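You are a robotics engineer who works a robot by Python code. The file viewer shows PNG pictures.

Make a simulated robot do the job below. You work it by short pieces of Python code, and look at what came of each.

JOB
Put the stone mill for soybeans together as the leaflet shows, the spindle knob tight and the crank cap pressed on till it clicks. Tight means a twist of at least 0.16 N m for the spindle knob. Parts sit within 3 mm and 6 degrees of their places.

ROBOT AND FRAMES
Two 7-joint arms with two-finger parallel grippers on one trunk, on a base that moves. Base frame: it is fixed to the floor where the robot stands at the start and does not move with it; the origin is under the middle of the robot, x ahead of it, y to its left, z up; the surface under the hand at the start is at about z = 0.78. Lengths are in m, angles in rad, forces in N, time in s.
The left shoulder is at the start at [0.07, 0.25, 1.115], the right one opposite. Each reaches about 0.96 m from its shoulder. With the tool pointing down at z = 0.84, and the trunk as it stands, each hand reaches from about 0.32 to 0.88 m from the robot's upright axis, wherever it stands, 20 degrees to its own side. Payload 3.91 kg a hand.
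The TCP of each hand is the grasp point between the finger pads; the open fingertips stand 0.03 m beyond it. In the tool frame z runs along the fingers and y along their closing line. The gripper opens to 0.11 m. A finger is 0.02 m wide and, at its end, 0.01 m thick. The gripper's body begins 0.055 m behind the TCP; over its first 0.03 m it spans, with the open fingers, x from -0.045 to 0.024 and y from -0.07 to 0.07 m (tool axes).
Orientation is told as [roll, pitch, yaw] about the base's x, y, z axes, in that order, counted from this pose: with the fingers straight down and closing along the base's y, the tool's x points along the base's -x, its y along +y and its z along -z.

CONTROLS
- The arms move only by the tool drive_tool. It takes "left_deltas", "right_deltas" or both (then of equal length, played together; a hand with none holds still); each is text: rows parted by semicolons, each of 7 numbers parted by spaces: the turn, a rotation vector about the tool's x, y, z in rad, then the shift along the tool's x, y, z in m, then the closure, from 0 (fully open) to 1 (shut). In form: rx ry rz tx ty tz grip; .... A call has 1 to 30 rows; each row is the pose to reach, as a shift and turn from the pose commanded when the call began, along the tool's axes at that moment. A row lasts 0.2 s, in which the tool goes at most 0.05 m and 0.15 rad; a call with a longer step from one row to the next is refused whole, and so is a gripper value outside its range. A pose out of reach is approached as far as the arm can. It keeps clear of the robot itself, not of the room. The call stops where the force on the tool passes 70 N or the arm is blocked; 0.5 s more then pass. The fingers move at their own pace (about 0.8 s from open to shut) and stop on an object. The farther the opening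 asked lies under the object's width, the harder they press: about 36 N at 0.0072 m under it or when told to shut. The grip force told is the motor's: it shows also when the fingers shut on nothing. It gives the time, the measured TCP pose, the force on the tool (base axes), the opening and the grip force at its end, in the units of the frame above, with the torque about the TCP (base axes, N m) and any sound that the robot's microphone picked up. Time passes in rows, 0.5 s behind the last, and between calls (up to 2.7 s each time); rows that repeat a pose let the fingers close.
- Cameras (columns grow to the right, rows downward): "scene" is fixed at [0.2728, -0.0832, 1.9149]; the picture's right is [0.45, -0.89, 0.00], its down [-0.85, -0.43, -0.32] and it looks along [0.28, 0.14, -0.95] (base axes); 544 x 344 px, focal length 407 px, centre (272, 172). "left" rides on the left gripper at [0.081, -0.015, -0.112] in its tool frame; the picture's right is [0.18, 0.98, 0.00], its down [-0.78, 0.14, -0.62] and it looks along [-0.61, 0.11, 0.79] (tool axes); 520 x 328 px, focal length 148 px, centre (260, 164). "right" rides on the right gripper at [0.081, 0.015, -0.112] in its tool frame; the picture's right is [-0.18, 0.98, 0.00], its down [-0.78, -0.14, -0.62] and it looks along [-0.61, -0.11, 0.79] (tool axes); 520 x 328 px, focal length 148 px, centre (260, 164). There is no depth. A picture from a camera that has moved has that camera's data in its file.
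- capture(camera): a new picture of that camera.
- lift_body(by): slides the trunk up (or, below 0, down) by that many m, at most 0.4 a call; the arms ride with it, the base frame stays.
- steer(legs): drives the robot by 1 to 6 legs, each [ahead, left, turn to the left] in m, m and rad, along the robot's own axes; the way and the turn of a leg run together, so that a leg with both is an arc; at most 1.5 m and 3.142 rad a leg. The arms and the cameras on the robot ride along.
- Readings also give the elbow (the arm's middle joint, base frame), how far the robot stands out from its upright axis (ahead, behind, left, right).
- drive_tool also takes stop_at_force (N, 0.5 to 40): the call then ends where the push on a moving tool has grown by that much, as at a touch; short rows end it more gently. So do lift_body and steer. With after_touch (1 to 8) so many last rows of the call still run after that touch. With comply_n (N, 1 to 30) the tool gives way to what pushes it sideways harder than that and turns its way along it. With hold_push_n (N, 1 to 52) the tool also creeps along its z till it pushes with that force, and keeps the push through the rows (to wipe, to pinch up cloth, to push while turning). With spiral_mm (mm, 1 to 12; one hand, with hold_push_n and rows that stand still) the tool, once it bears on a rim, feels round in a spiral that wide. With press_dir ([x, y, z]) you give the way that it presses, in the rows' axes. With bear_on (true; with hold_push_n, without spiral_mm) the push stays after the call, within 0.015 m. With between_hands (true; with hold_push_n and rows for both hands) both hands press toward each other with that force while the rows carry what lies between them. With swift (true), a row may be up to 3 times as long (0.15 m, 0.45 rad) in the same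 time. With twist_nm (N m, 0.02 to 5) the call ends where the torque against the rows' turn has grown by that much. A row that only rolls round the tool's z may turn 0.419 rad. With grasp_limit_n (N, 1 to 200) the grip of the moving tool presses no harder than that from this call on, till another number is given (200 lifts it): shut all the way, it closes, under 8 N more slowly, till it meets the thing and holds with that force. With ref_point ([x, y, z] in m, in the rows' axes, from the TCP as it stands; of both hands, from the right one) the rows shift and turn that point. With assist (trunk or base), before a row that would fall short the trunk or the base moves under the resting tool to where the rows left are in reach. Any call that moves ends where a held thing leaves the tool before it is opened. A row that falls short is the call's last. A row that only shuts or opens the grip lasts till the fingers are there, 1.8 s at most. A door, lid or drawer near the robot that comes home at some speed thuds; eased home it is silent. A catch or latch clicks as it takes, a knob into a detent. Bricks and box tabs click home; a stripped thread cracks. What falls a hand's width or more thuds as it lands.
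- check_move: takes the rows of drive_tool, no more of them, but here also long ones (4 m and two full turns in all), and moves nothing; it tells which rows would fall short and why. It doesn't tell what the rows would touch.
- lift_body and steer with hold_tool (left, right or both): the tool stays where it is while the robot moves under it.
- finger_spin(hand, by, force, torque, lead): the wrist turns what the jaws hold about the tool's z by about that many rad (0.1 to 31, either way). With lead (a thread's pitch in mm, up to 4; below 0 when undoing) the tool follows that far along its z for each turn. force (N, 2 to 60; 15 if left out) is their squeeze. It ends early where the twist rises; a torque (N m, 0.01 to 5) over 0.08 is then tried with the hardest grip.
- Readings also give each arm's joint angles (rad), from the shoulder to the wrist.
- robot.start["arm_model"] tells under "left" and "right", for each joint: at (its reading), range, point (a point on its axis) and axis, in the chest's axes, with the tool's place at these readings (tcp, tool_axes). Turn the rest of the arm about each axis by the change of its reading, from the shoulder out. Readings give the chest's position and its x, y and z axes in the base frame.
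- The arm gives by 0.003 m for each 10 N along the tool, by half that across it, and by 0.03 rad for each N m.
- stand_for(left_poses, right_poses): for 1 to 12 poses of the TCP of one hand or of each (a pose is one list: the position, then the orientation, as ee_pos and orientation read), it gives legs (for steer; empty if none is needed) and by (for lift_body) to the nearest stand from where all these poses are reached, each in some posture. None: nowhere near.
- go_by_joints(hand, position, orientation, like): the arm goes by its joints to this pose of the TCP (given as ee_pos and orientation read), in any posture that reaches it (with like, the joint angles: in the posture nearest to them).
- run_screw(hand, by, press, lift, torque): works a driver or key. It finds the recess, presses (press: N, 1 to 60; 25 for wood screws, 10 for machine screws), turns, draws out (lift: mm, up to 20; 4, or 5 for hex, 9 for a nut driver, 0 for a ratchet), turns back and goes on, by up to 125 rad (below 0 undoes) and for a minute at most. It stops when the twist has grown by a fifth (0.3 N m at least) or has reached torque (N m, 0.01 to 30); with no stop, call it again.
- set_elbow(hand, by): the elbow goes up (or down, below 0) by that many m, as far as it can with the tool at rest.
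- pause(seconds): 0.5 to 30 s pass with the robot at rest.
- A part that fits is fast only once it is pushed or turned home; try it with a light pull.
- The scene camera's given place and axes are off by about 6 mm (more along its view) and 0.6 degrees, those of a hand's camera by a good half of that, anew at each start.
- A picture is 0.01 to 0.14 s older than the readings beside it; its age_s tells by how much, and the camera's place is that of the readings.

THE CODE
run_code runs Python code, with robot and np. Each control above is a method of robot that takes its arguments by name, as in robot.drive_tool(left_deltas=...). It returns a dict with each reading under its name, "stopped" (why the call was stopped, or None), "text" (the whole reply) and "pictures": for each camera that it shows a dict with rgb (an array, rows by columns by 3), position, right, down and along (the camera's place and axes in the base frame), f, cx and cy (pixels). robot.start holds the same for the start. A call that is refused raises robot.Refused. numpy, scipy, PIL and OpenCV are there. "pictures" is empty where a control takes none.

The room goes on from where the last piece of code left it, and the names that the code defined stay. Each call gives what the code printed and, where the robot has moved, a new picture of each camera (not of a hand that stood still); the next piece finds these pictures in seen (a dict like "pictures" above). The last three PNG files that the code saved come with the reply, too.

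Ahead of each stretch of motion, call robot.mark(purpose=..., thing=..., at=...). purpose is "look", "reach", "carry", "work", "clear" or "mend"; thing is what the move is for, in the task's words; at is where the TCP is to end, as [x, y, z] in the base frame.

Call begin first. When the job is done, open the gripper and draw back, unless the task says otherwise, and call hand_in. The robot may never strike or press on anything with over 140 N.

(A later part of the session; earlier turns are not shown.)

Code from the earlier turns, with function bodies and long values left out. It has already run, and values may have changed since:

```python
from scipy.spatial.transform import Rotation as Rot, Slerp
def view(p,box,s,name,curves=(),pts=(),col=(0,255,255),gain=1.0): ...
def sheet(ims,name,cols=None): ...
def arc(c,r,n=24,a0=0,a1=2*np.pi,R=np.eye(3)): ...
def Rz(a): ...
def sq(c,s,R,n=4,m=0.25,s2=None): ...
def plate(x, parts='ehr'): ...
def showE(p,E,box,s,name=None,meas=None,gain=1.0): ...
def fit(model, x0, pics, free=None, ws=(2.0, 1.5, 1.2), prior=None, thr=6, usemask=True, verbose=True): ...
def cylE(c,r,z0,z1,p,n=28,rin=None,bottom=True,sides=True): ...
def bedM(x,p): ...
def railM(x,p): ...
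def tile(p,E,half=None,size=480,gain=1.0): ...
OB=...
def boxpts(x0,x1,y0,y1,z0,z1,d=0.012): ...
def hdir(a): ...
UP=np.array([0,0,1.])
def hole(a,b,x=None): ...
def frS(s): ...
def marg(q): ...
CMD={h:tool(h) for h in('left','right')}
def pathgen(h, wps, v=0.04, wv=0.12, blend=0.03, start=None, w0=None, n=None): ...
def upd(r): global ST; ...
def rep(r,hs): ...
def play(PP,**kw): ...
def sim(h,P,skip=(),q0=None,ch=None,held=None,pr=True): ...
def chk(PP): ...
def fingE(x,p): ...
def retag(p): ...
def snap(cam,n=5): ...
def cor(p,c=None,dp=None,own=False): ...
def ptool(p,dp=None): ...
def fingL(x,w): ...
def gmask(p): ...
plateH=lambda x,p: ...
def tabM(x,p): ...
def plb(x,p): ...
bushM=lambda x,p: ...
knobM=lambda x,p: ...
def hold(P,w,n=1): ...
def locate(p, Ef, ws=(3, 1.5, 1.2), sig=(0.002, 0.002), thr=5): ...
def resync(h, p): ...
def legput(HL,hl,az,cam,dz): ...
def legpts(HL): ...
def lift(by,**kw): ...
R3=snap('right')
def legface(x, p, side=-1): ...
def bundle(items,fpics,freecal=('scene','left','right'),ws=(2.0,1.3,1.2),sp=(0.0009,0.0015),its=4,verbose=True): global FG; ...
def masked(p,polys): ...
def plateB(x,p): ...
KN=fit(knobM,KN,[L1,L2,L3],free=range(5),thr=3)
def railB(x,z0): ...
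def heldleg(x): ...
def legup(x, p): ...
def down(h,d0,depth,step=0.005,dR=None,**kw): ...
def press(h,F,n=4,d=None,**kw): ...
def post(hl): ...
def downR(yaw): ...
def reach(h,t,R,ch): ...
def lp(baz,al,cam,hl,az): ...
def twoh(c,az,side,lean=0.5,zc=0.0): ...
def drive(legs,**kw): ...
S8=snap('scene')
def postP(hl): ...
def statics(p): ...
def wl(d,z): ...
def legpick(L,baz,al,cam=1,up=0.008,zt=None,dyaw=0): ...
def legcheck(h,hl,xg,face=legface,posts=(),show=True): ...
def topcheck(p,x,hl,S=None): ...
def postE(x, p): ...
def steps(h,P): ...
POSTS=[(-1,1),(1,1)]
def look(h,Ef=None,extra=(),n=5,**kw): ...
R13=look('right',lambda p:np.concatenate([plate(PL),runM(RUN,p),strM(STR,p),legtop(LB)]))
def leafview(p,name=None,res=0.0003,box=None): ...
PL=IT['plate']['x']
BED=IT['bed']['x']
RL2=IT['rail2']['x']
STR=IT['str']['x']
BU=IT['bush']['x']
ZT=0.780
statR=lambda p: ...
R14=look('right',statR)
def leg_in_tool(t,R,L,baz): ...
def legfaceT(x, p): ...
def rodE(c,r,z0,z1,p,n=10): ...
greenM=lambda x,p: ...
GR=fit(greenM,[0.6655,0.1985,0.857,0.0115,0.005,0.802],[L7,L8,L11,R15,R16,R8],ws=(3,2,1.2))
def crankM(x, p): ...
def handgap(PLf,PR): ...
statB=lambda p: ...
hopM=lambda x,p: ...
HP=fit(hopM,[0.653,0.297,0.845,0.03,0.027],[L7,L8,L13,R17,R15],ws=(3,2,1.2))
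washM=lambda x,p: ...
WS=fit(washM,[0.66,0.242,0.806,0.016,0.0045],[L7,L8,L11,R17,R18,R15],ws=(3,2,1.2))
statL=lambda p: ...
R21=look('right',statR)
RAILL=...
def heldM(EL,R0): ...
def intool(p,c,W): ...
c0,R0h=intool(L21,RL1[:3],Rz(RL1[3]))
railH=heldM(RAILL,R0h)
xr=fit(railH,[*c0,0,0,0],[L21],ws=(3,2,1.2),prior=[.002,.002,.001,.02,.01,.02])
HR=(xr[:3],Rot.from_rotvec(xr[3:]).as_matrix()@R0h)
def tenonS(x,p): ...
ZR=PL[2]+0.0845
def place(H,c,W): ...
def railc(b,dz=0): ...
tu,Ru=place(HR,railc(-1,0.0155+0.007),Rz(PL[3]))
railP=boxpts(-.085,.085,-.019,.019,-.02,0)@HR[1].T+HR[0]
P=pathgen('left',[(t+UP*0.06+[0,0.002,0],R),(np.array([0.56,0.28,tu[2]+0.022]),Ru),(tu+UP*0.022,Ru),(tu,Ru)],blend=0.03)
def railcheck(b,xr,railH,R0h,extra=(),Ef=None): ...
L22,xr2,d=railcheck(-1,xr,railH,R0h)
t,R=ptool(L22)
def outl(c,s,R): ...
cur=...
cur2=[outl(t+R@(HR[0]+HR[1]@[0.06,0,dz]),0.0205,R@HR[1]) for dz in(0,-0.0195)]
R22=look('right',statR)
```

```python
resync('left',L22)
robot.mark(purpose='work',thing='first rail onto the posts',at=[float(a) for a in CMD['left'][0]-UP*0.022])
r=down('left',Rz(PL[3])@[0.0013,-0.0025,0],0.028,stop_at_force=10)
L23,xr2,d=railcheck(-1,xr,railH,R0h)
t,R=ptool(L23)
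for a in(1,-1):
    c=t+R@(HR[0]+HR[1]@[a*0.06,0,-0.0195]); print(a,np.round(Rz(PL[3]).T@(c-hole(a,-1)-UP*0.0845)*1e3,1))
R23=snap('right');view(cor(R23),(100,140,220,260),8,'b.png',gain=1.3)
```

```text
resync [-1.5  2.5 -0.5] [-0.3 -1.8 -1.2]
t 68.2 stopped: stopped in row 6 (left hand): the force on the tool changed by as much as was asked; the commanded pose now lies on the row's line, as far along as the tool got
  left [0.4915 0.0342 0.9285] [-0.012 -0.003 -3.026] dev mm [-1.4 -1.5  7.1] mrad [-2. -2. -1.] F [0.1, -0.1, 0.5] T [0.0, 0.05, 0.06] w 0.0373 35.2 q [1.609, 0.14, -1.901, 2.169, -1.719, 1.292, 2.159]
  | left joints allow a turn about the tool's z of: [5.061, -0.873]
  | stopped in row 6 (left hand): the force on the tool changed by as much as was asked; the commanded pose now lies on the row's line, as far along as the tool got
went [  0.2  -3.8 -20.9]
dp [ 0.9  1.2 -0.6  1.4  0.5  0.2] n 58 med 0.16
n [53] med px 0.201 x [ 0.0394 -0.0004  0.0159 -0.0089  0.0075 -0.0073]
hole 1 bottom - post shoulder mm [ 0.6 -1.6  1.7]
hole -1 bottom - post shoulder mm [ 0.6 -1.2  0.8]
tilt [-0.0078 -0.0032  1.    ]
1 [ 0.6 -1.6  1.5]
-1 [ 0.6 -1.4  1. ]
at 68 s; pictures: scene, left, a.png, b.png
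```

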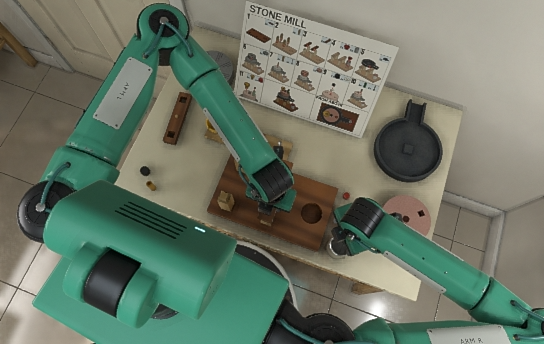

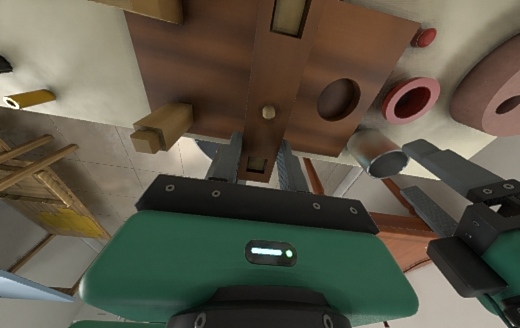

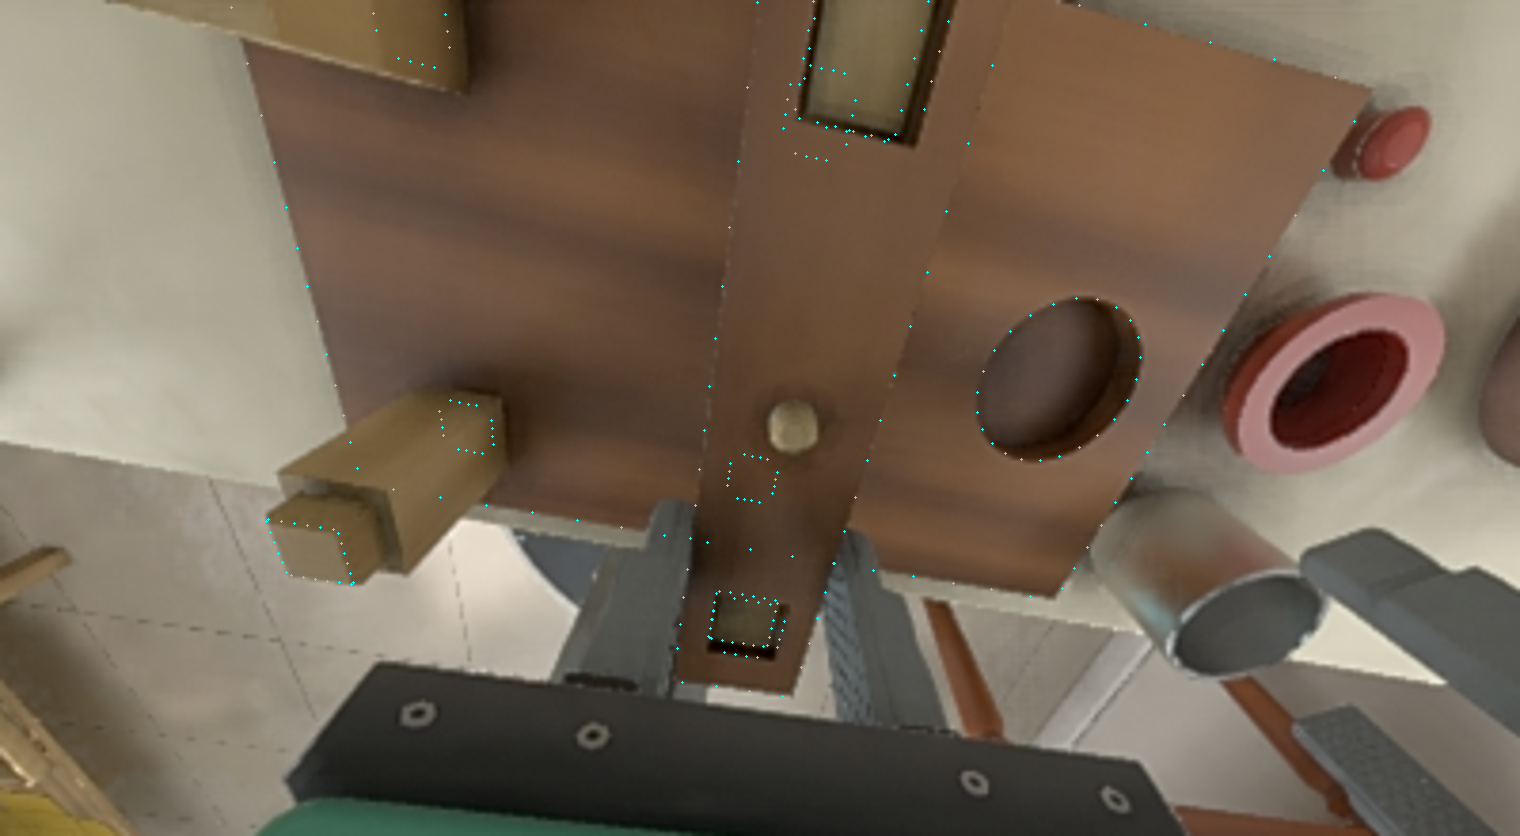

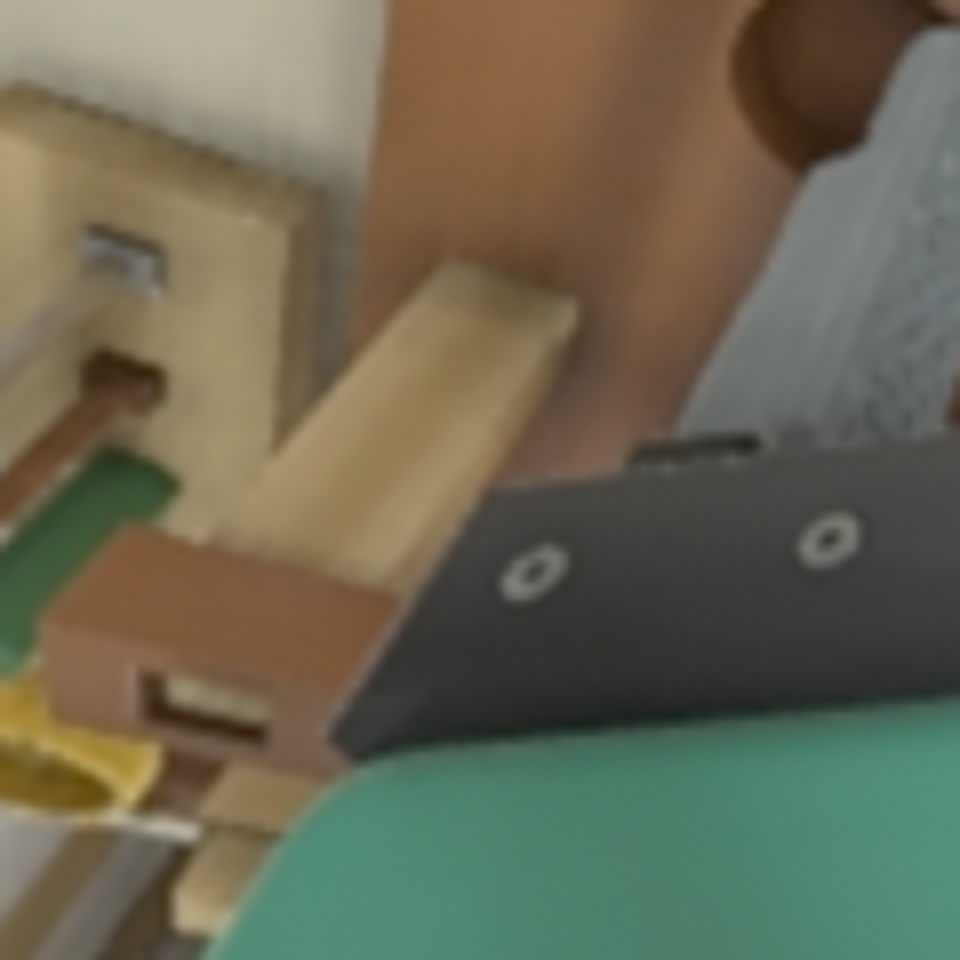

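```python
resync('left',L23)
OB['railR']=('b',railc(-1,-0.006),Rz(PL[3]),[0.17,0.038,0.028])
tr=np.array([*RL2[:2],0.8145])-hdir(RL2[3])*0.03; Rr=downR(RL2[3]+np.pi)
t,R=CMD['left']
P=[(t,R,0.058)]+pathgen('left',[(t+UP*0.05,R,0.058),(np.array([0.56,0.28,0.975]),None,0.058),(tr+UP*0.07,Rr,0.058),(tr,Rr,0.056)],w0=0.058)
sim('left',P,skip=('table','rail2'));print(steps('left',P));chk({'left':P})
robot.mark(purpose='reach',thing='second rail (cross beam)',at=[float(a) for a in tr])
r=play({'left':hold(P,0.0,2)})
L24=look('left',lambda p:np.concatenate([plate(PL),bedM(BED,p),hopM(HP,p),greenM(GR,p),bushM(BU,p),knobM(KN,p)]),extra=[boxpts(-.085,.085,-.02,.02,-.02,0)@Rz(RL2[3]).T+RL2[:3]])
c0,R0h=intool(L24,RL2[:3],Rz(RL2[3])); print(c0)
railH=heldM(RAILL,R0h)
xr=fit(railH,[c0[0],0,c0[2],0,0,0],[L24],ws=(3,2,1.2),prior=[.002,.002,.001,.01,.01,.02])
HR=(xr[:3],Rot.from_rotvec(xr[3:]).as_matrix()@R0h); print(HR)
showE(L24,railH(xr,L24),(60,0,460,220),3.5,'a.png',gain=1.2)
```

```text
resync [ 1.9 -0.1  0. ] [ 2.5 -0.   0.2]
left rows 16 ikerr 0.000 margin 0.15 {'fing': (0.0082, 'railR', 0), 'body': (0.0507, 'hopper', 15), 'arm': (0.135, 'hopper', 15)}
(np.float64(0.0397), np.float64(0.027))
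check: every row is in reach
t 72.8 stopped: None
  left [0.6023 0.4183 0.812 ] [ 0.001 -0.001 -2.909] dev mm [ 0.3 -0.9 -2.5] mrad [-1.  1. -1.] F [0.0, -0.1, 0.6] T [-0.01, -0.04, -0.02] w 0.037 36.2 q [1.515, 1.136, -2.147, 2.049, -1.92, 1.035, 1.248]
  | left joints allow a turn about the tool's z of: [4.189, -1.745]
dp [-0.8  0.3 -0.4  0.7  1.1  1.4] n 78 med 0.13
left vis-cmd [ 0.6 -2.2 -2.1] [-0.5  0.4  0.6]
[ 0.0299 -0.0023  0.0131]
n [1] med px 0.007 x [ 0.0299 -0.0006  0.0131  0.0001 -0.0003 -0.0044]
(array([ 0.0299, -0.0006,  0.0131]), array([[ 1.    , -0.0038, -0.0002],
       [-0.0038, -1.    ,  0.0005],
       [-0.0002, -0.0005, -1.    ]]))
at 73 s; pictures: scene, left, a.png
```

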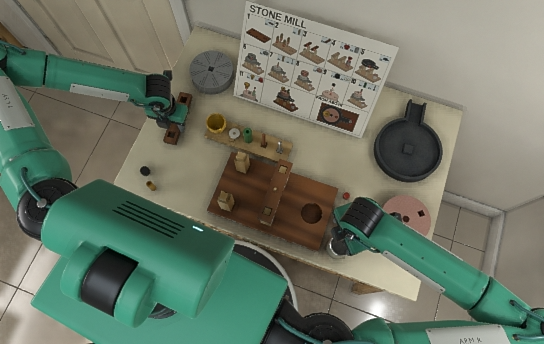

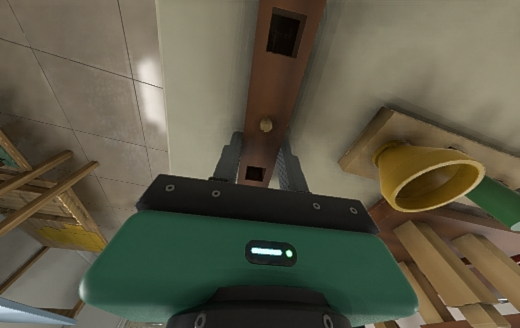

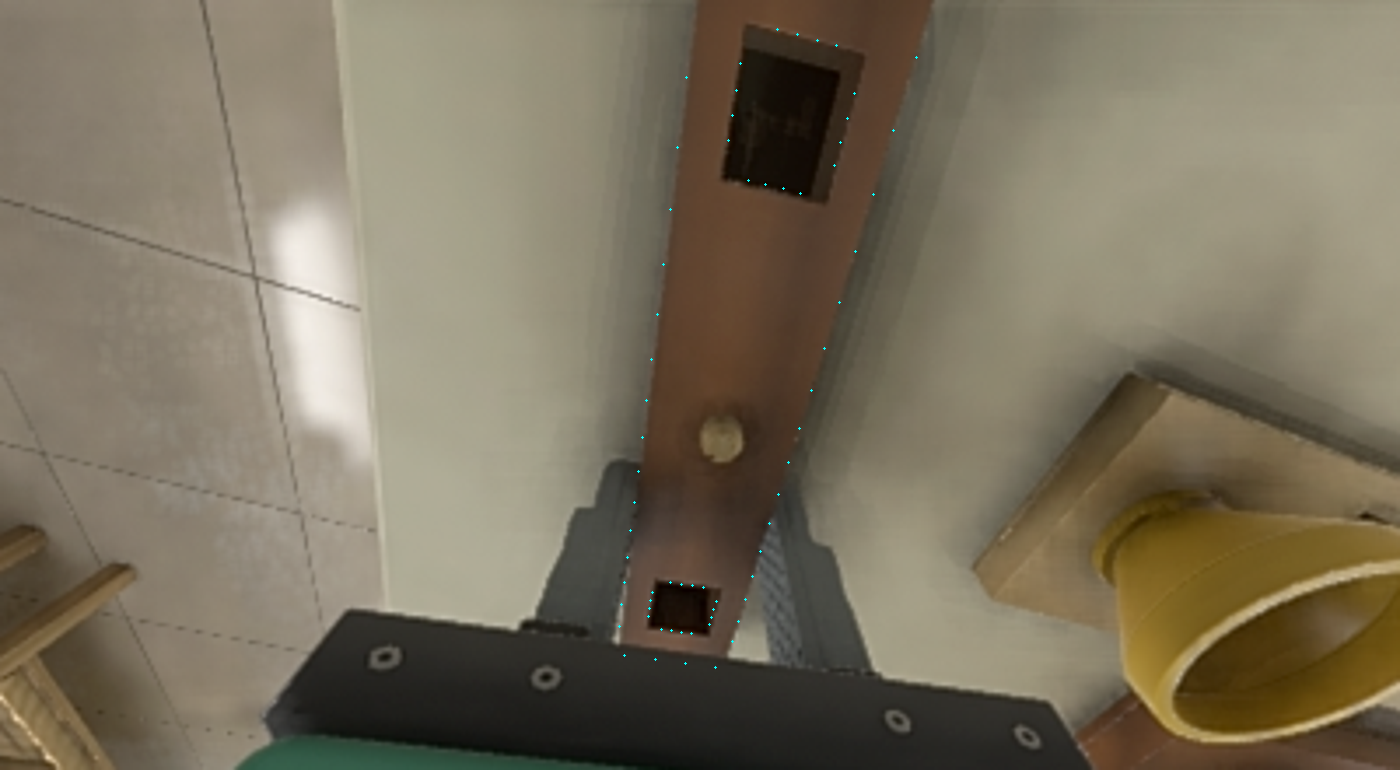

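```python
xr=fit(railH,[c0[0],0,c0[2],0,0,0],[L24],ws=(2,1.2),prior=[.002,.002,.001,.005,.005,.02],usemask=False)
HR=(xr[:3],Rot.from_rotvec(xr[3:]).as_matrix()@R0h); resync('left',L24); del OB['rail2']
tu,Ru=place(HR,railc(1,0.0155+0.008),Rz(PL[3]))
railP=boxpts(-.085,.085,-.019,.019,-.02,0)@HR[1].T+HR[0]
t,R=CMD['left']
P=pathgen('left',[(t+UP*0.06+[0,0.0,0],R),(np.array([0.53,0.27,tu[2]+0.02]),Ru),(tu+UP*0.02,Ru),(tu,Ru)],blend=0.03)
sim('left',P,held=railP,skip=('table',));print(steps('left',P));chk({'left':P})
robot.mark(purpose='carry',thing='second rail (cross beam)',at=[float(a) for a in tu-UP*0.0225])
r=play({'left':P})
railRP=boxpts(-.085,.085,-.019,.019,-.02,0.005)@Rz(PL[3]).T+railc(-1)
L25,xr2,d=railcheck(1,xr,railH,R0h,extra=[railRP],Ef=lambda p:np.concatenate([plate(PL),greenM(GR,p),bushM(BU,p),knobM(KN,p)]))
t,R=ptool(L25)
for a in(1,-1):
    c=t+R@(HR[0]+HR[1]@[a*0.06,0,-0.0195]); print(a,np.round(Rz(PL[3]).T@(c-hole(a,1)-UP*0.0845)*1e3,1))
cur=[outl(hole(1,1)+UP*0.1,0.017,Rz(PL[3]))]+[outl(t+R@(HR[0]+HR[1]@[0.06,0,dz]),0.0205,R@HR[1]) for dz in(0,-0.0195)]
sheet([view(cor(L25),(255,5,315,65),11,None,curves=cur,gain=2),view(cor(L25),(255,5,315,65),11,None,gain=2)],'b.png',2)
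```

```text
n [61] med px 0.199 x [ 0.03   -0.0003  0.0137  0.0019 -0.0092 -0.0049]
resync [ 0.6 -2.2 -2.1] [-0.5  0.4  0.6]
left rows 12 ikerr 0.000 margin 0.06 {'fing': (0.0121, 'post-11', 11), 'body': (0.0547, 'hopper', 0), 'arm': (0.1437, 'hopper', 0), 'held': (0.0076, 'post11', 11)}
(np.float64(0.0367), np.float64(0.022))
check: every row is in reach
t 76.4 stopped: None
  left [0.4851 0.1581 0.9492] [ 0.004  0.008 -3.026] dev mm [-2.2  2.1  0.9] mrad [-2.  0. -2.] F [-0.6, -0.7, -1.1] T [-0.01, 0.07, 0.04] w 0.037 35.7 q [1.648, 0.51, -1.934, 2.442, -1.792, 1.312, 2.066]
  | left joints allow a turn about the tool's z of: [5.061, -1.047]
dp [ 0.2  2.  -0.   2.1  0.9  0.3] n 120 med 0.17
n [56] med px 0.22 x [ 0.0302 -0.0001  0.0143  0.0132 -0.0207  0.0015]
hole 1 bottom - post shoulder mm [-0.6  2.2 22.9]
hole -1 bottom - post shoulder mm [-0.5  3.2 24.4]
tilt [ 0.0127 -0.0118  0.9999]
1 [-0.6  2.6 24. ]
-1 [-0.6  2.8 24.2]
at 76 s; pictures: scene, left, a.png, b.png
```

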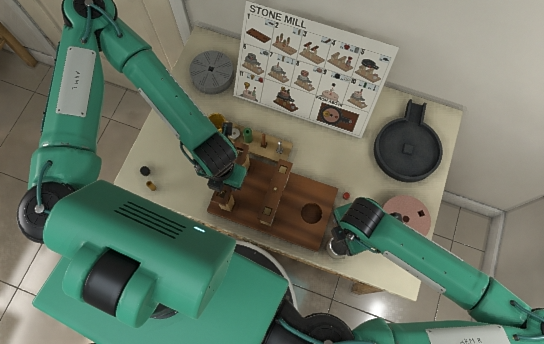

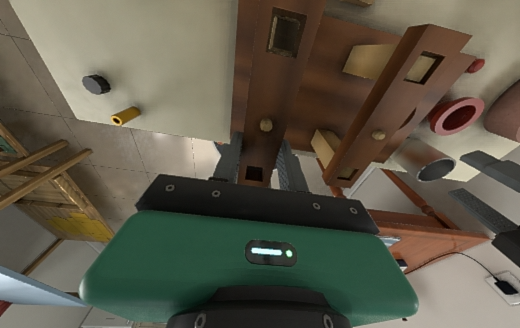

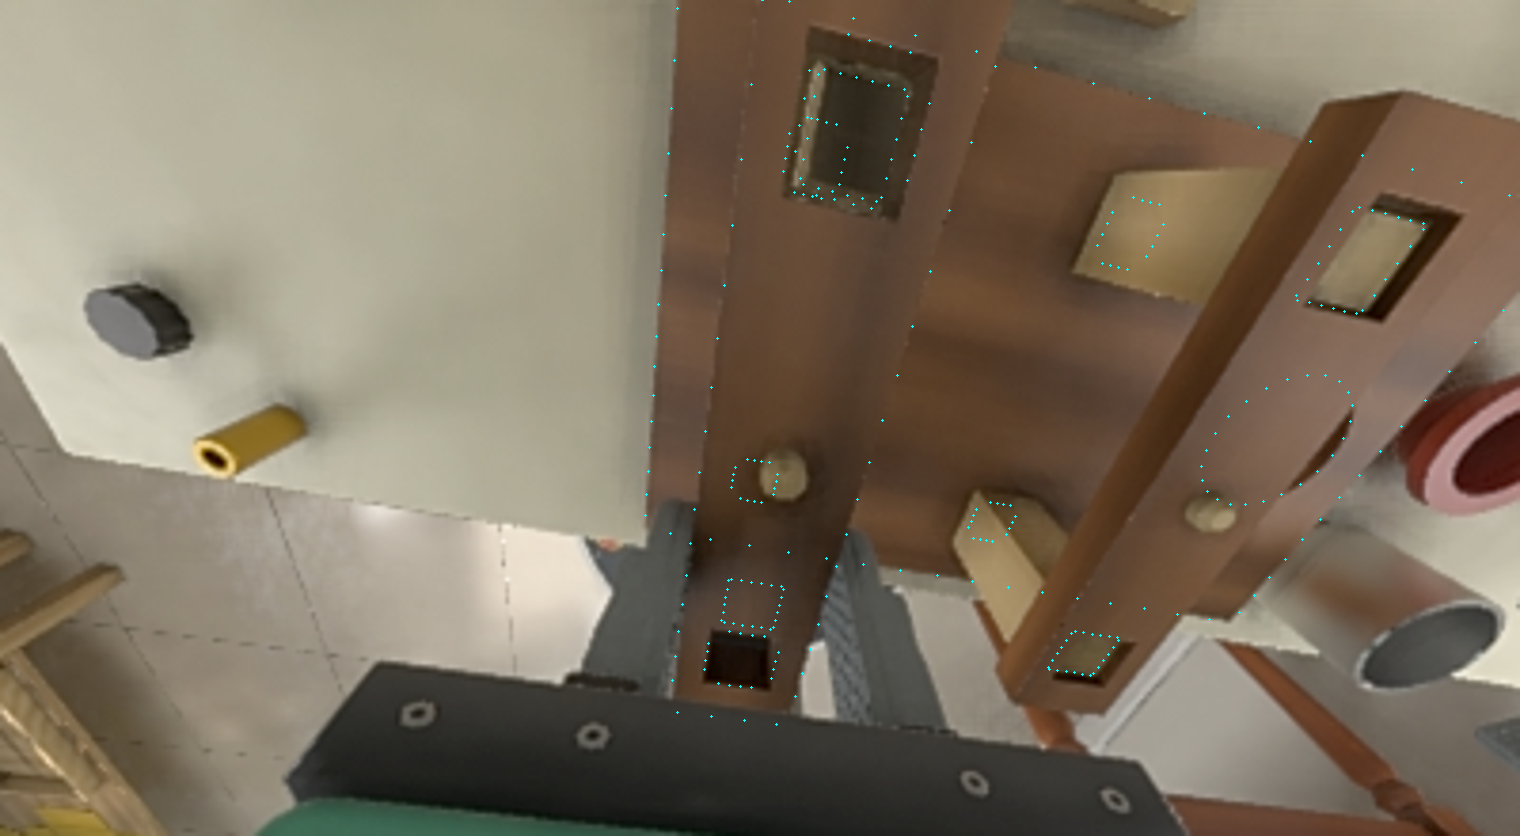

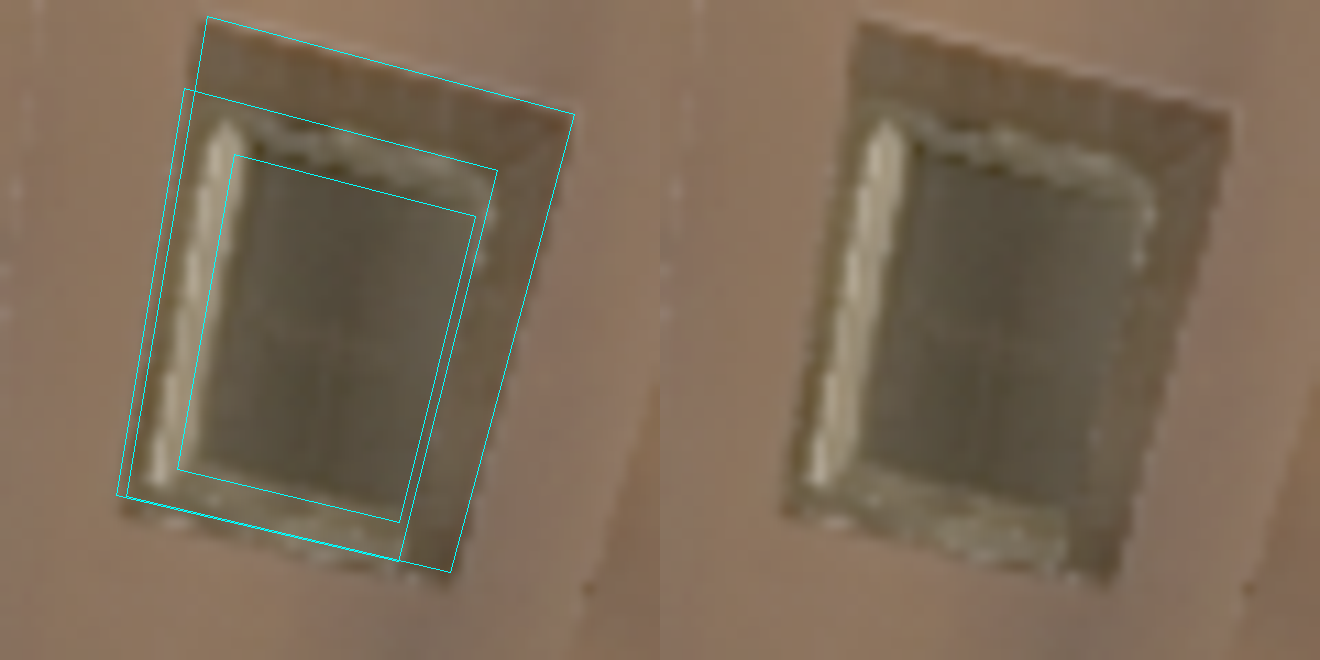

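```python
resync('left',L25)
robot.mark(purpose='work',thing='second rail onto the posts',at=[float(a) for a in CMD['left'][0]-UP*0.023])
r=down('left',Rz(PL[3])@[0.0011,-0.0022,0],0.03,stop_at_force=10)
L26,xr2,d=railcheck(1,xr,railH,R0h,extra=[railRP],Ef=lambda p:np.concatenate([plate(PL),greenM(GR,p),bushM(BU,p),knobM(KN,p)]))
```

```text
resync [-0.9  2.6  0.7] [ 0.2  1.2 -1.8]
t 78.4 stopped: stopped in row 6 (left hand): the force on the tool changed by as much as was asked; the commanded pose now lies on the row's line, as far along as the tool got
  left [0.487  0.1566 0.9255] [ 0.004  0.008 -3.026] dev mm [-0.8  0.1  6.6] mrad [-2. -1. -1.] F [-0.2, 0.6, -0.3] T [-0.02, 0.05, 0.01] w 0.037 36.0 q [1.607, 0.494, -1.974, 2.416, -1.857, 1.295, 2.073]
  | left joints allow a turn about the tool's z of: [5.236, -1.047]
  | stopped in row 6 (left hand): the force on the tool changed by as much as was asked; the commanded pose now lies on the row's line, as far along as the tool got
went [  0.5  -2.  -23.4]
dp [-0.3  1.2  0.3  1.2 -0.2  0.1] n 104 med 0.19
n [52] med px 0.196 x [ 0.0294 -0.0004  0.0124  0.0059  0.0177 -0.0073]
hole 1 bottom - post shoulder mm [0.3 0.5 4.9]
hole -1 bottom - post shoulder mm [0.4 0.4 1.7]
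tilt [-0.0266 -0.0036  0.9996]
at 78 s; pictures: scene, left, a.png
```

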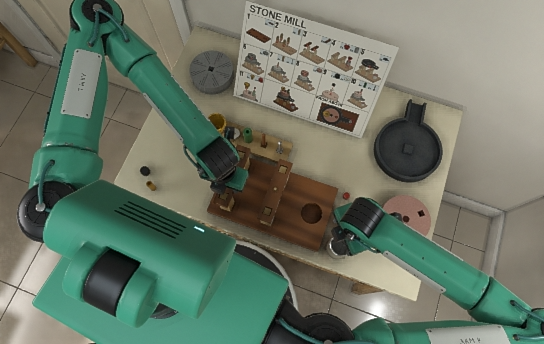

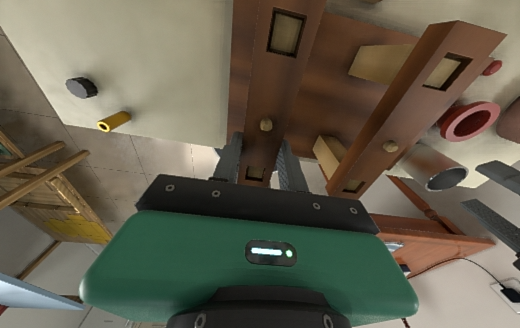

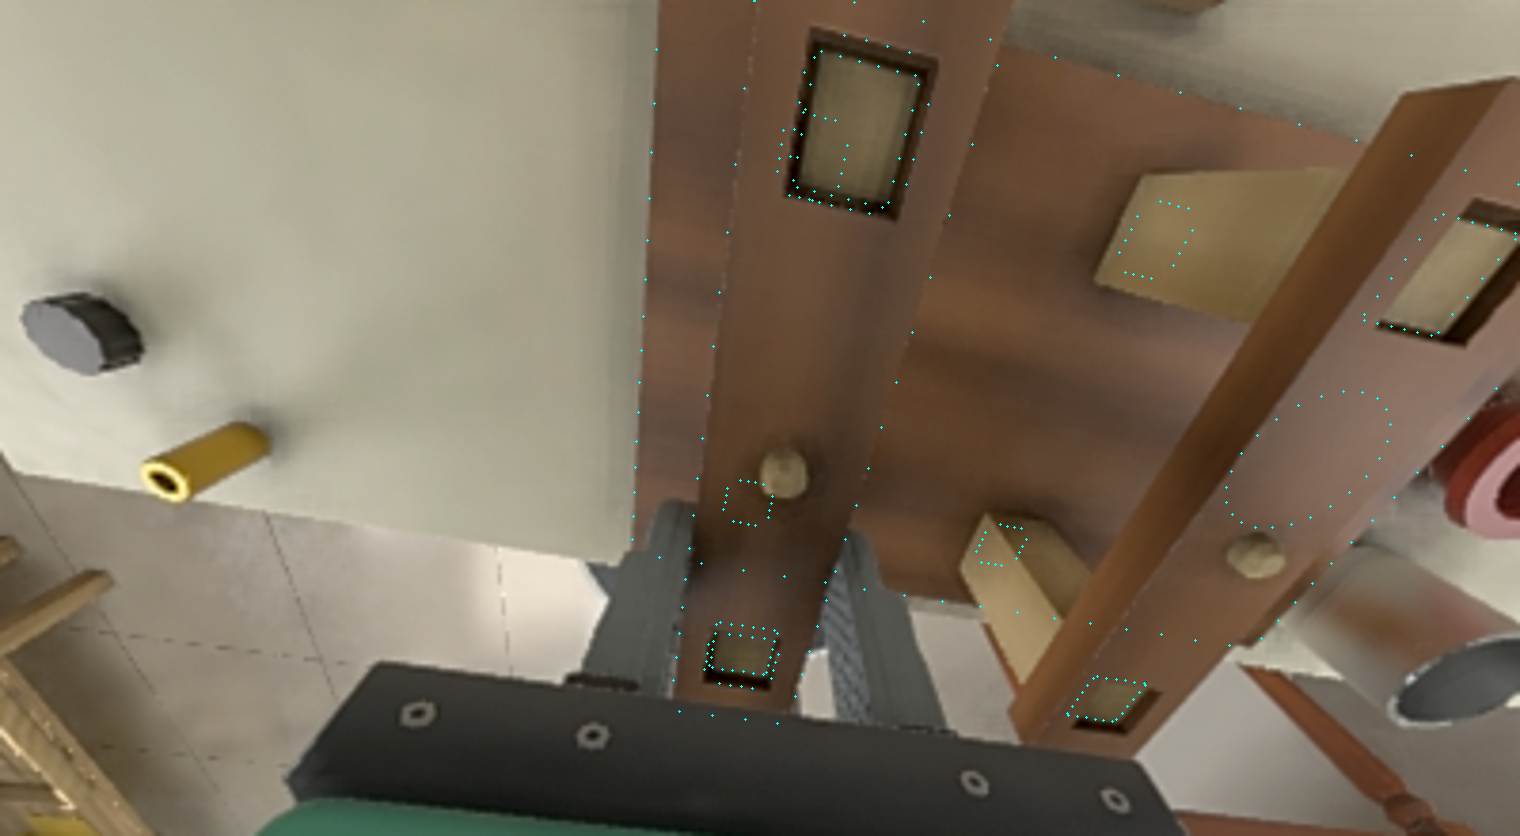

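```python
resync('left',L26)
OB['railL']=('b',railc(1,-0.006),Rz(PL[3]),[0.17,0.038,0.028])
cupM=lambda x,p:np.concatenate([rodE(x[:2],x[3],0.785,x[2]-0.004,p),arc([x[0],x[1],x[2]],x[4],28)])
CUP=fit(cupM,[0.4905,-0.174,0.858,0.029,0.026],[R21,L22,L23,L25,L26,S8,R3],ws=(2.5,1.5,1.2))
def strM2(x,p): return np.concatenate([arc(x[:3],x[3]),arc(x[:3],x[4]),cylE(x[:2],x[3],x[5],x[2],p,24,sides=False)[24:],cylE(x[:2],x[6],ZT,x[2],p,24,sides=False)[24:]])
ST2=fit(strM2,[*STR[:5],0.807,0.024],[R13,R14,L22,L23,L25,R21],ws=(2.5,1.5,1.2))
def recM(x,p):
    c=np.array([*PL[:2],0])+Rz(PL[3])@[0,-PL[6],0]; d=cor(p)['position'][:2]-c[:2]; a=np.arctan2(d[1],d[0])+np.pi
    return arc([c[0],c[1],x[0]],0.03,12,a-.7,a+.7)
REC=fit(recM,[0.797],[L22,L23,R13,R21],ws=(3,2,1.2),thr=2)
sheet([tile(R21,cupM(CUP,R21)),tile(L25,cupM(CUP,L25)),tile(L22,cupM(CUP,L22)),tile(R13,strM2(ST2,R13)),tile(L23,strM2(ST2,L23)),tile(L23,recM(REC,L23),half=28,gain=1.5)],'a.png',3)
```

```text
resync [ 0.7 -0.3  1.2] [ 1.4 -0.2  1. ]
n [41, 47, 48, 47, 47, 43, 36] med px 0.202 x [ 0.4921 -0.1741  0.8546  0.0292  0.026 ]
n [63, 48, 68, 67, 65, 59] med px 0.184 x [ 0.5755 -0.1663  0.8135  0.0323  0.0217  0.8037  0.024 ]
n [0, 10, 12, 0] med px 0.33 x [0.799]
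at 78 s; pictures: a.png
```

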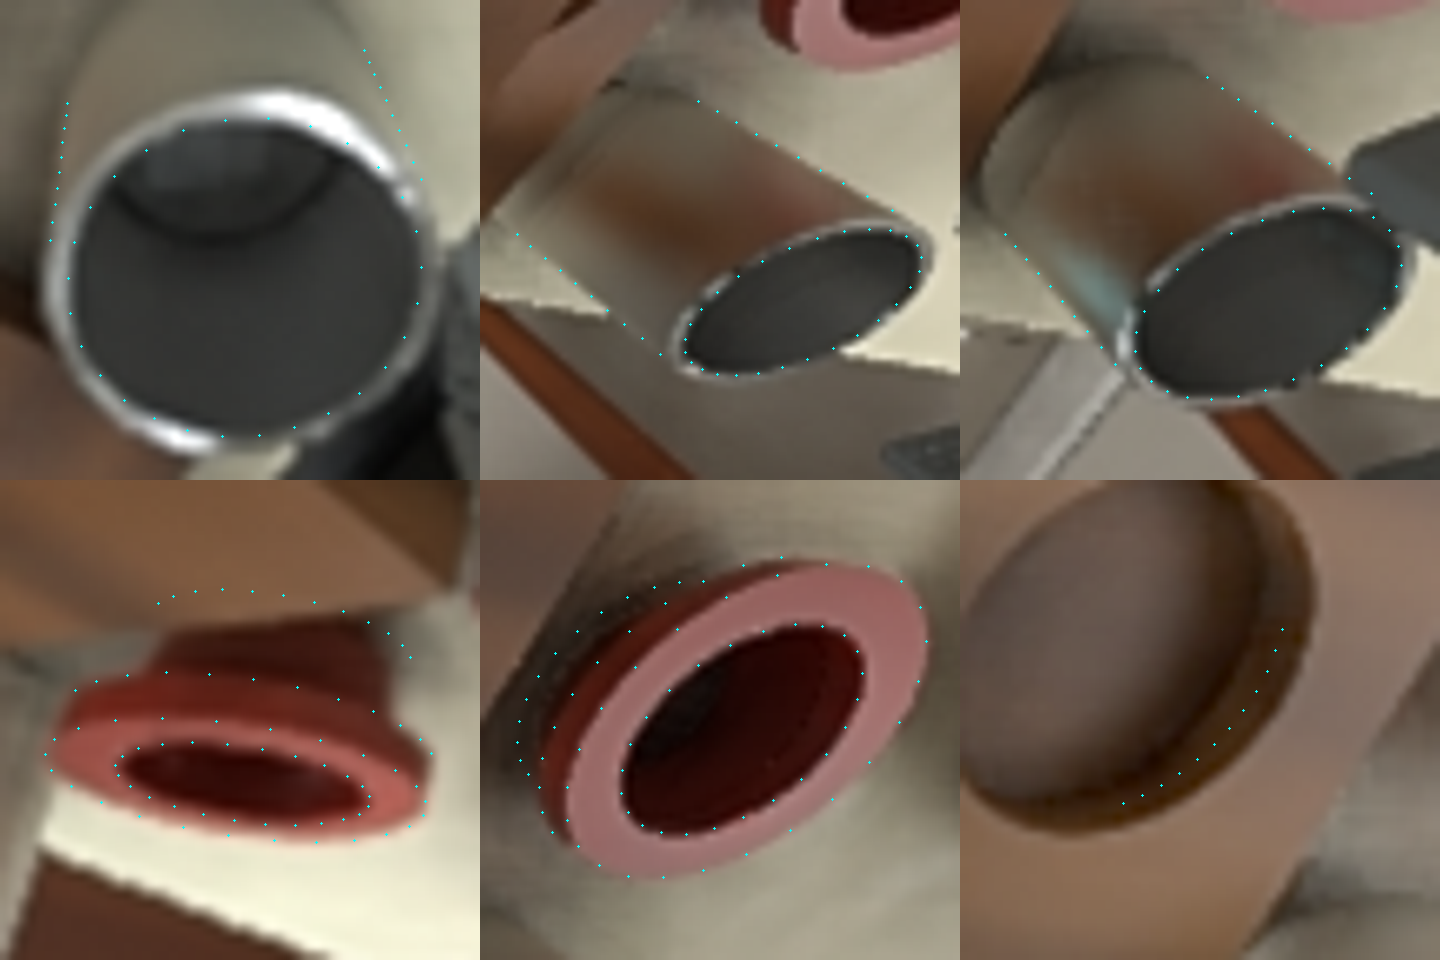

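```python
OB['cup']=('c',CUP[:2],0.029,0.78,0.855);OB['strainer']=('c',ST2[:2],0.0325,0.78,0.814)
t,R=CMD['left'];n=10
PLf=[(t,R,0.058)]+pathgen('left',[(t+UP*0.055,R,0.058),(np.array([0.60,0.36,1.0]),np.array([0,0,3.6]),0.08)],w0=0.058,n=n+1)
tc=np.array([CUP[0],CUP[1],0.861]); Rc=frS([0,0,-3.8])
PR=hold(pathgen('right',[(tc+UP*0.035,Rc,0.078),(tc,Rc,0.076)],n=n),0.0,2)
sim('left',PLf);sim('right',PR[:-2]);print(steps('left',PLf),steps('right',PR),len(PLf),len(PR));chk({'left':PLf,'right':PR})
robot.mark(purpose='reach',thing='cup; left hand lets go of the second rail',at=[float(a) for a in tc])
r=play({'left':PLf,'right':PR},grasp_limit_n=200)
railLP=railRP+Rz(PL[3])@[0,0.12,0]
R27=look('right',statR,extra=[railRP,railLP])
cupH=lambda x,p:arc(ptool(p)[0]+ptool(p)[1]@x[:3],x[3],32,R=ptool(p)[1])
t,R=ptool(R27); c0=R.T@(CUP[:3]-t); print(c0)
xc=fit(cupH,[c0[0],0,c0[2],0.026],[R27],free=[0,1,2],prior=[.002,.002,.0007,1],usemask=False)
showE(R27,np.concatenate([cupH(xc,R27),statR(R27)]),(60,0,460,220),3.5,'a.png',gain=1.2)
```

```text
left rows 12 ikerr 0.000 margin 0.07 {'fing': (0.0098, 'railL', 0), 'body': (0.062, 'railL', 0), 'arm': (0.1452, 'railL', 0)}
right rows 10 ikerr 0.000 margin 0.04 {'fing': (0.0091, 'cup', 9), 'body': (0.061, 'cup', 9), 'arm': (0.144, 'cup', 9)}
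(np.float64(0.0298), np.float64(0.044)) (np.float64(0.0076), np.float64(0.023)) 12 12
check: every row is in reach
t 81.8 stopped: None
  left [0.6001 0.3603 0.9993] [ 0.003  0.002 -2.687] dev mm [ 0.1  0.3 -0.7] mrad [-2. -3. -4.] F [-0.3, -0.3, -1.1] T [0.02, 0.02, 0.01] w 0.0802 0.0 q [1.82, 1.145, -1.934, 2.265, -1.585, 1.398, 1.557]
  right [ 0.4913 -0.176   0.8625] [-0.001 -0.004  2.483] dev mm [-0.8 -1.9  1.5] mrad [ 3.  3. -0.] F [-0.7, 0.2, 2.4] T [0.01, -0.01, 0.03] w 0.0575 35.5 q [1.194, 1.107, -1.784, 2.445, -2.11, 1.361, 2.077]
  | left joints allow a turn about the tool's z of: [4.538, -1.396]
  | right joints allow a turn about the tool's z of: [1.047, -5.236]
dp [ 0.9  2.4 -0.8  0.4 -0.7 -2.1] n 91 med 0.14
right vis-cmd [ 0.3 -0.4  0.8] [ 2.5  1.1 -2.5]
[-0.0005 -0.0002  0.0072]
n [29] med px 0.19 x [-0.0002  0.0001  0.007   0.026 ]
at 82 s; pictures: scene, right, left, a.png
```

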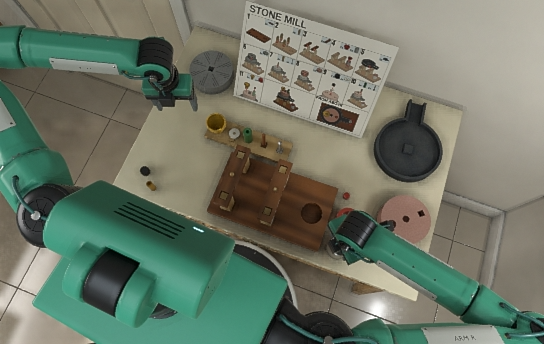

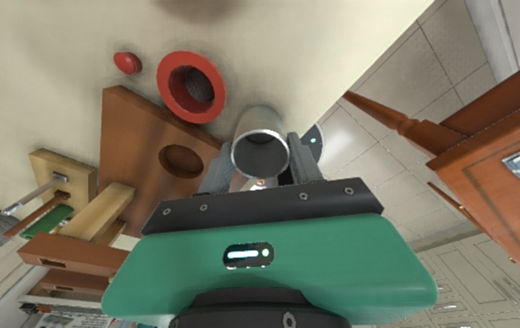

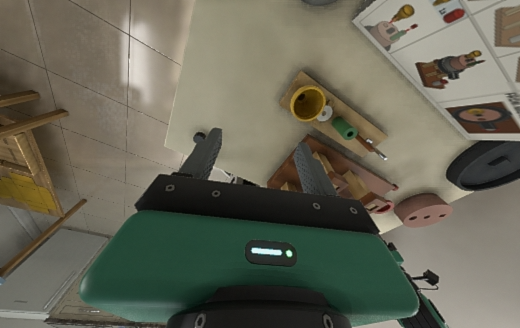

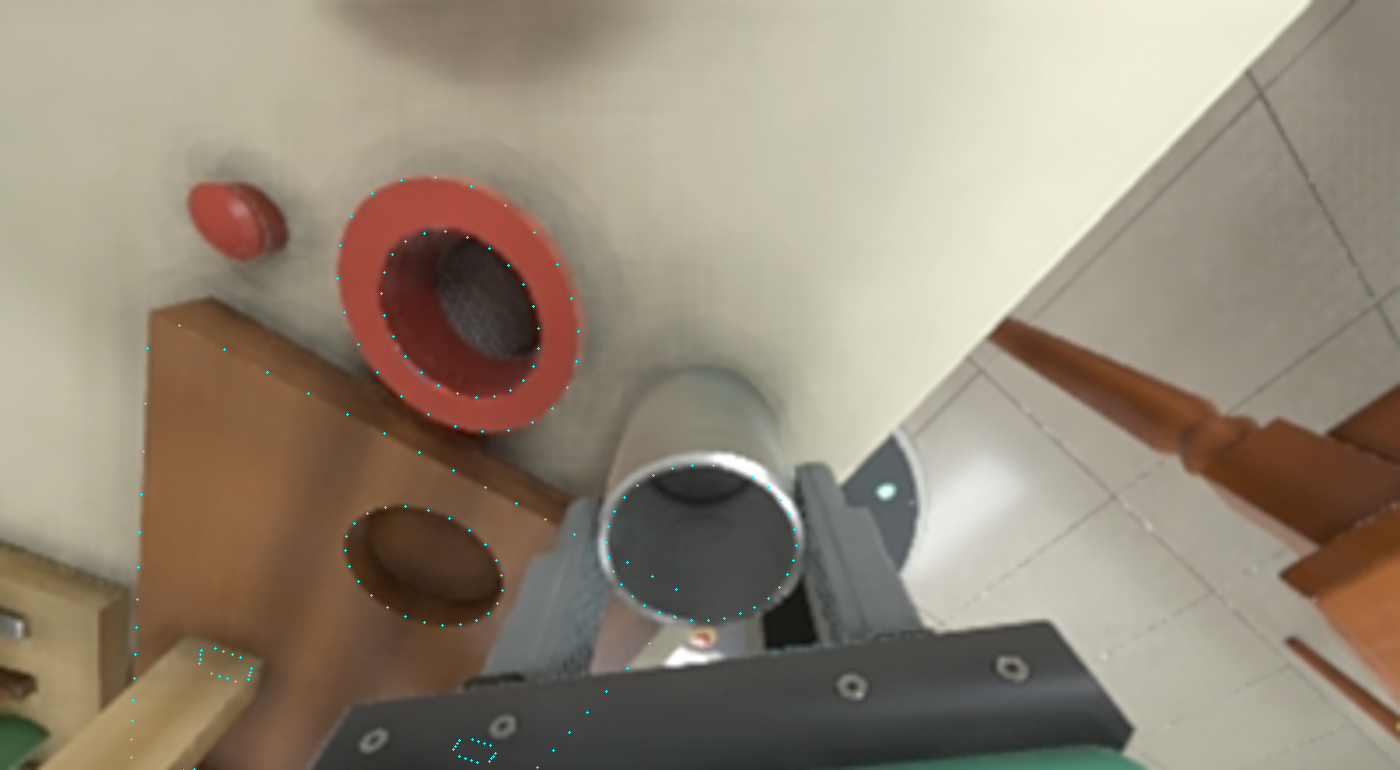

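```python
resync('right',R27); del OB['cup']
t,R=CMD['right']; Wc=R.T@np.eye(3); HC=(np.array([0,0,0.007+0.0746]),R.T)   # bottom centre
rec=np.array([*PL[:2],PL[2]])+Rz(PL[3])@[0,-PL[6],0]
tu,Ru=place(HC,rec+UP*0.007,Rz(0.4))
cupP=np.array([[0.029*np.cos(a),0.029*np.sin(a),z] for a in np.linspace(0,6.28,20) for z in(0.01,0.045,0.0816)])
P=pathgen('right',[(t+UP*0.046+[0.005,0,0],None),(tu+UP*0.012,Ru),(tu,Ru)],blend=0.015,v=0.03)
sim('right',P,held=cupP,skip=('table',));chk({'right':P})
robot.mark(purpose='carry',thing='cup',at=[float(a) for a in tu-UP*0.02])
r=play({'right':P})
t,R=CMD['right']
R28=look('right',lambda p:np.concatenate([statR(p),railM([*railc(-1),PL[3],.1696,.038,.0208],0)]),extra=[cupP@R.T+t])
t,R=ptool(R28); b=t+R@HC[0]; print('bottom-recess',np.round((b-rec)*1e3,1),(R@HC[1])[:,2])
showE(R28,np.concatenate([cupH(xc,R28),statR(R28),arc(b,0.029,30)]),(110,30,410,200),5,'a.png',gain=1.2)
```

```text
resync [ 0.3 -0.4  0.8] [ 2.5  1.1 -2.5]
right rows 8 ikerr 0.000 margin 0.04 {'fing': (0.0449, 'strainer', 0), 'body': (0.0383, 'railR', 7), 'arm': (0.137, 'railR', 7), 'held': (0.007, 'plate', 7)}
check: every row is in reach
t 83.7 stopped: None
  right [ 0.5431 -0.0677  0.8957] [ 0.005 -0.002  2.882] dev mm [-2.2  0.7 -0.2] mrad [-6.  1.  1.] F [0.2, 0.3, -0.4] T [-0.01, 0.02, -0.01] w 0.0575 36.1 q [1.288, 0.738, -1.714, 2.3, -1.95, 1.471, 1.859]
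  | right joints allow a turn about the tool's z of: [1.222, -5.061]
dp [ 0.8  0.7 -0.4 -0.  -3.6 -0.3] n 86 med 0.21
right vis-cmd [-1.9  1.2 -1. ] [-6.  -3.2  0.6]
bottom-recess [-1.6  0.7  6. ] [-0.0032  0.006   1.    ]
at 84 s; pictures: scene, right, a.png
```

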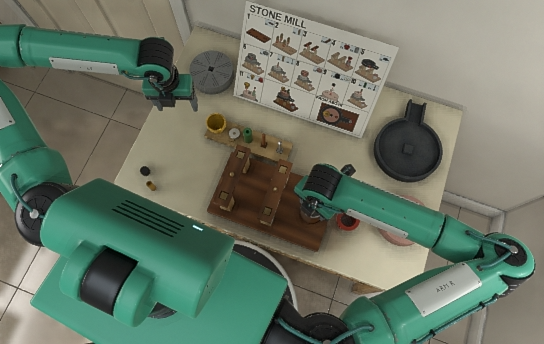

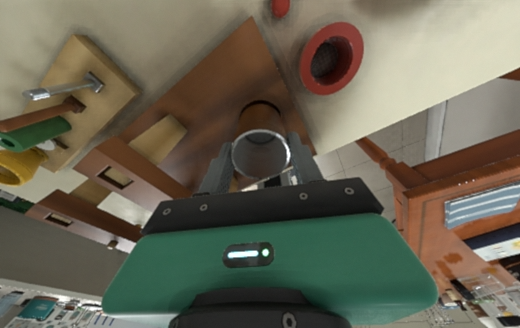

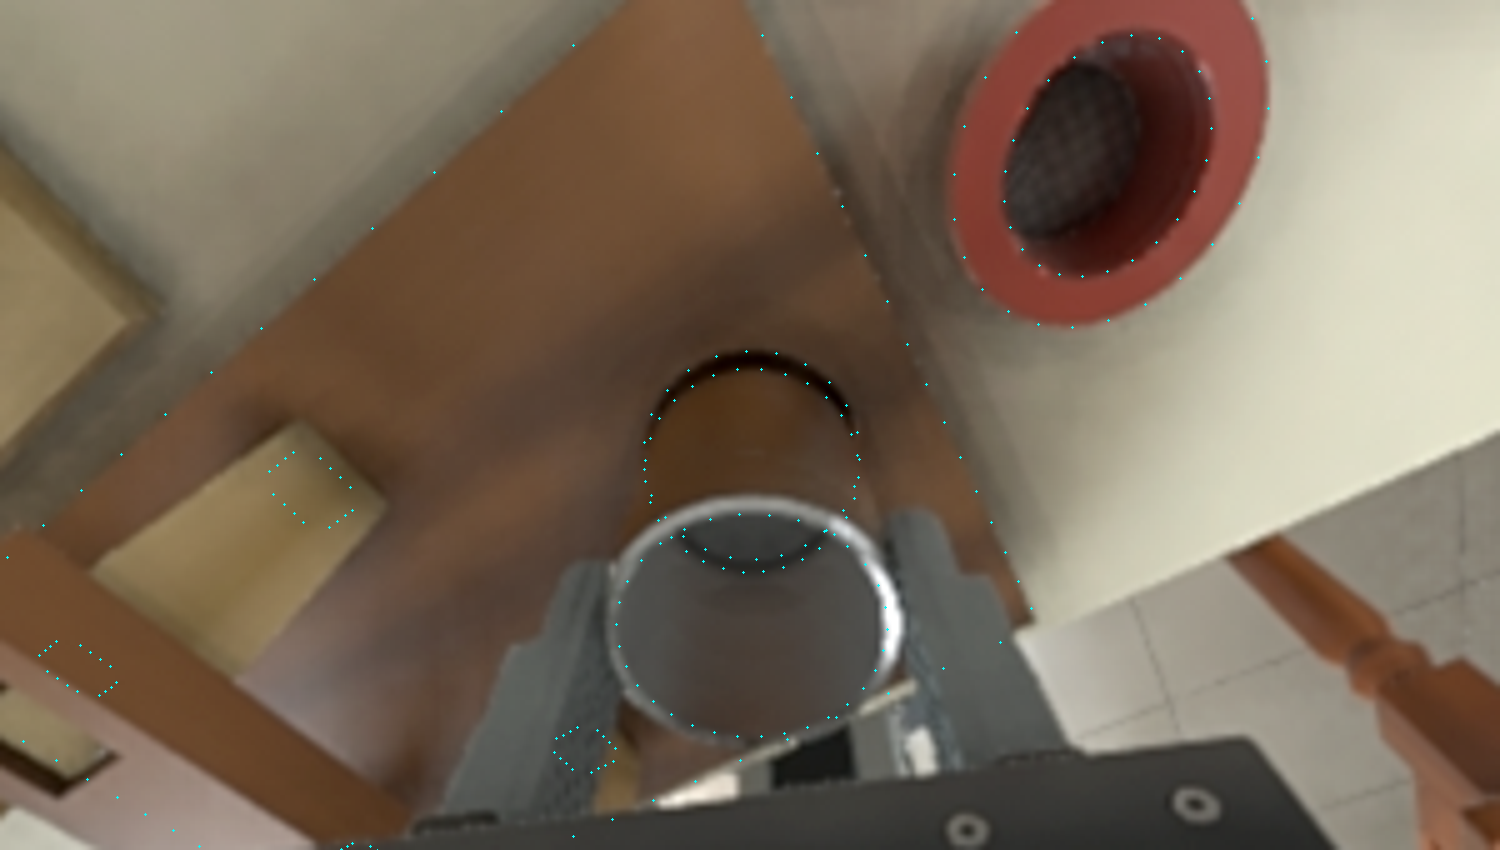

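```python
resync('right',R28)
robot.mark(purpose='work',thing='cup into the recess',at=[float(a) for a in CMD['right'][0]-UP*0.02])
r=down('right',np.array([0.0016,-0.0007,0]),0.03,stop_at_force=6)
t,R=CMD['right']
R29=look('right',lambda p:np.concatenate([statR(p),railM([*railc(-1),PL[3],.1696,.038,.0208],0)]),extra=[cupP@R.T+t])
t,R=ptool(R29); b=t+R@HC[0]; print('bottom-recess',np.round((b-rec)*1e3,1),(R@HC[1])[:,2])
```

```text
resync [-1.9  1.2 -1. ] [-6.  -3.2  0.6]
t 85.6 stopped: stopped in row 6 (right hand): the force on the tool changed by as much as was asked; the commanded pose now lies on the row's line, as far along as the tool got
  right [ 0.5458 -0.0692  0.872 ] [ 0.005 -0.002  2.881] dev mm [ 0.7 -1.3  7.1] mrad [-0.  4. -0.] F [-0.2, -0.2, -0.6] T [0.02, -0.04, 0.01] w 0.0575 35.7 q [1.246, 0.737, -1.735, 2.269, -2.004, 1.445, 1.843]
  | right joints allow a turn about the tool's z of: [1.222, -5.061]
  | stopped in row 6 (right hand): the force on the tool changed by as much as was asked; the commanded pose now lies on the row's line, as far along as the tool got
went [  2.3  -2.  -22.9]
dp [ 0.4  1.7  0.  -0.3 -4.  -2.6] n 78 med 0.21
right vis-cmd [-0.2  1.  -0.6] [-0.4 -4.9 -1.8]
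bottom-recess [  0.6  -0.3 -17.5] [-0.0036  0.0066  1.    ]
at 86 s; pictures: scene, right
```

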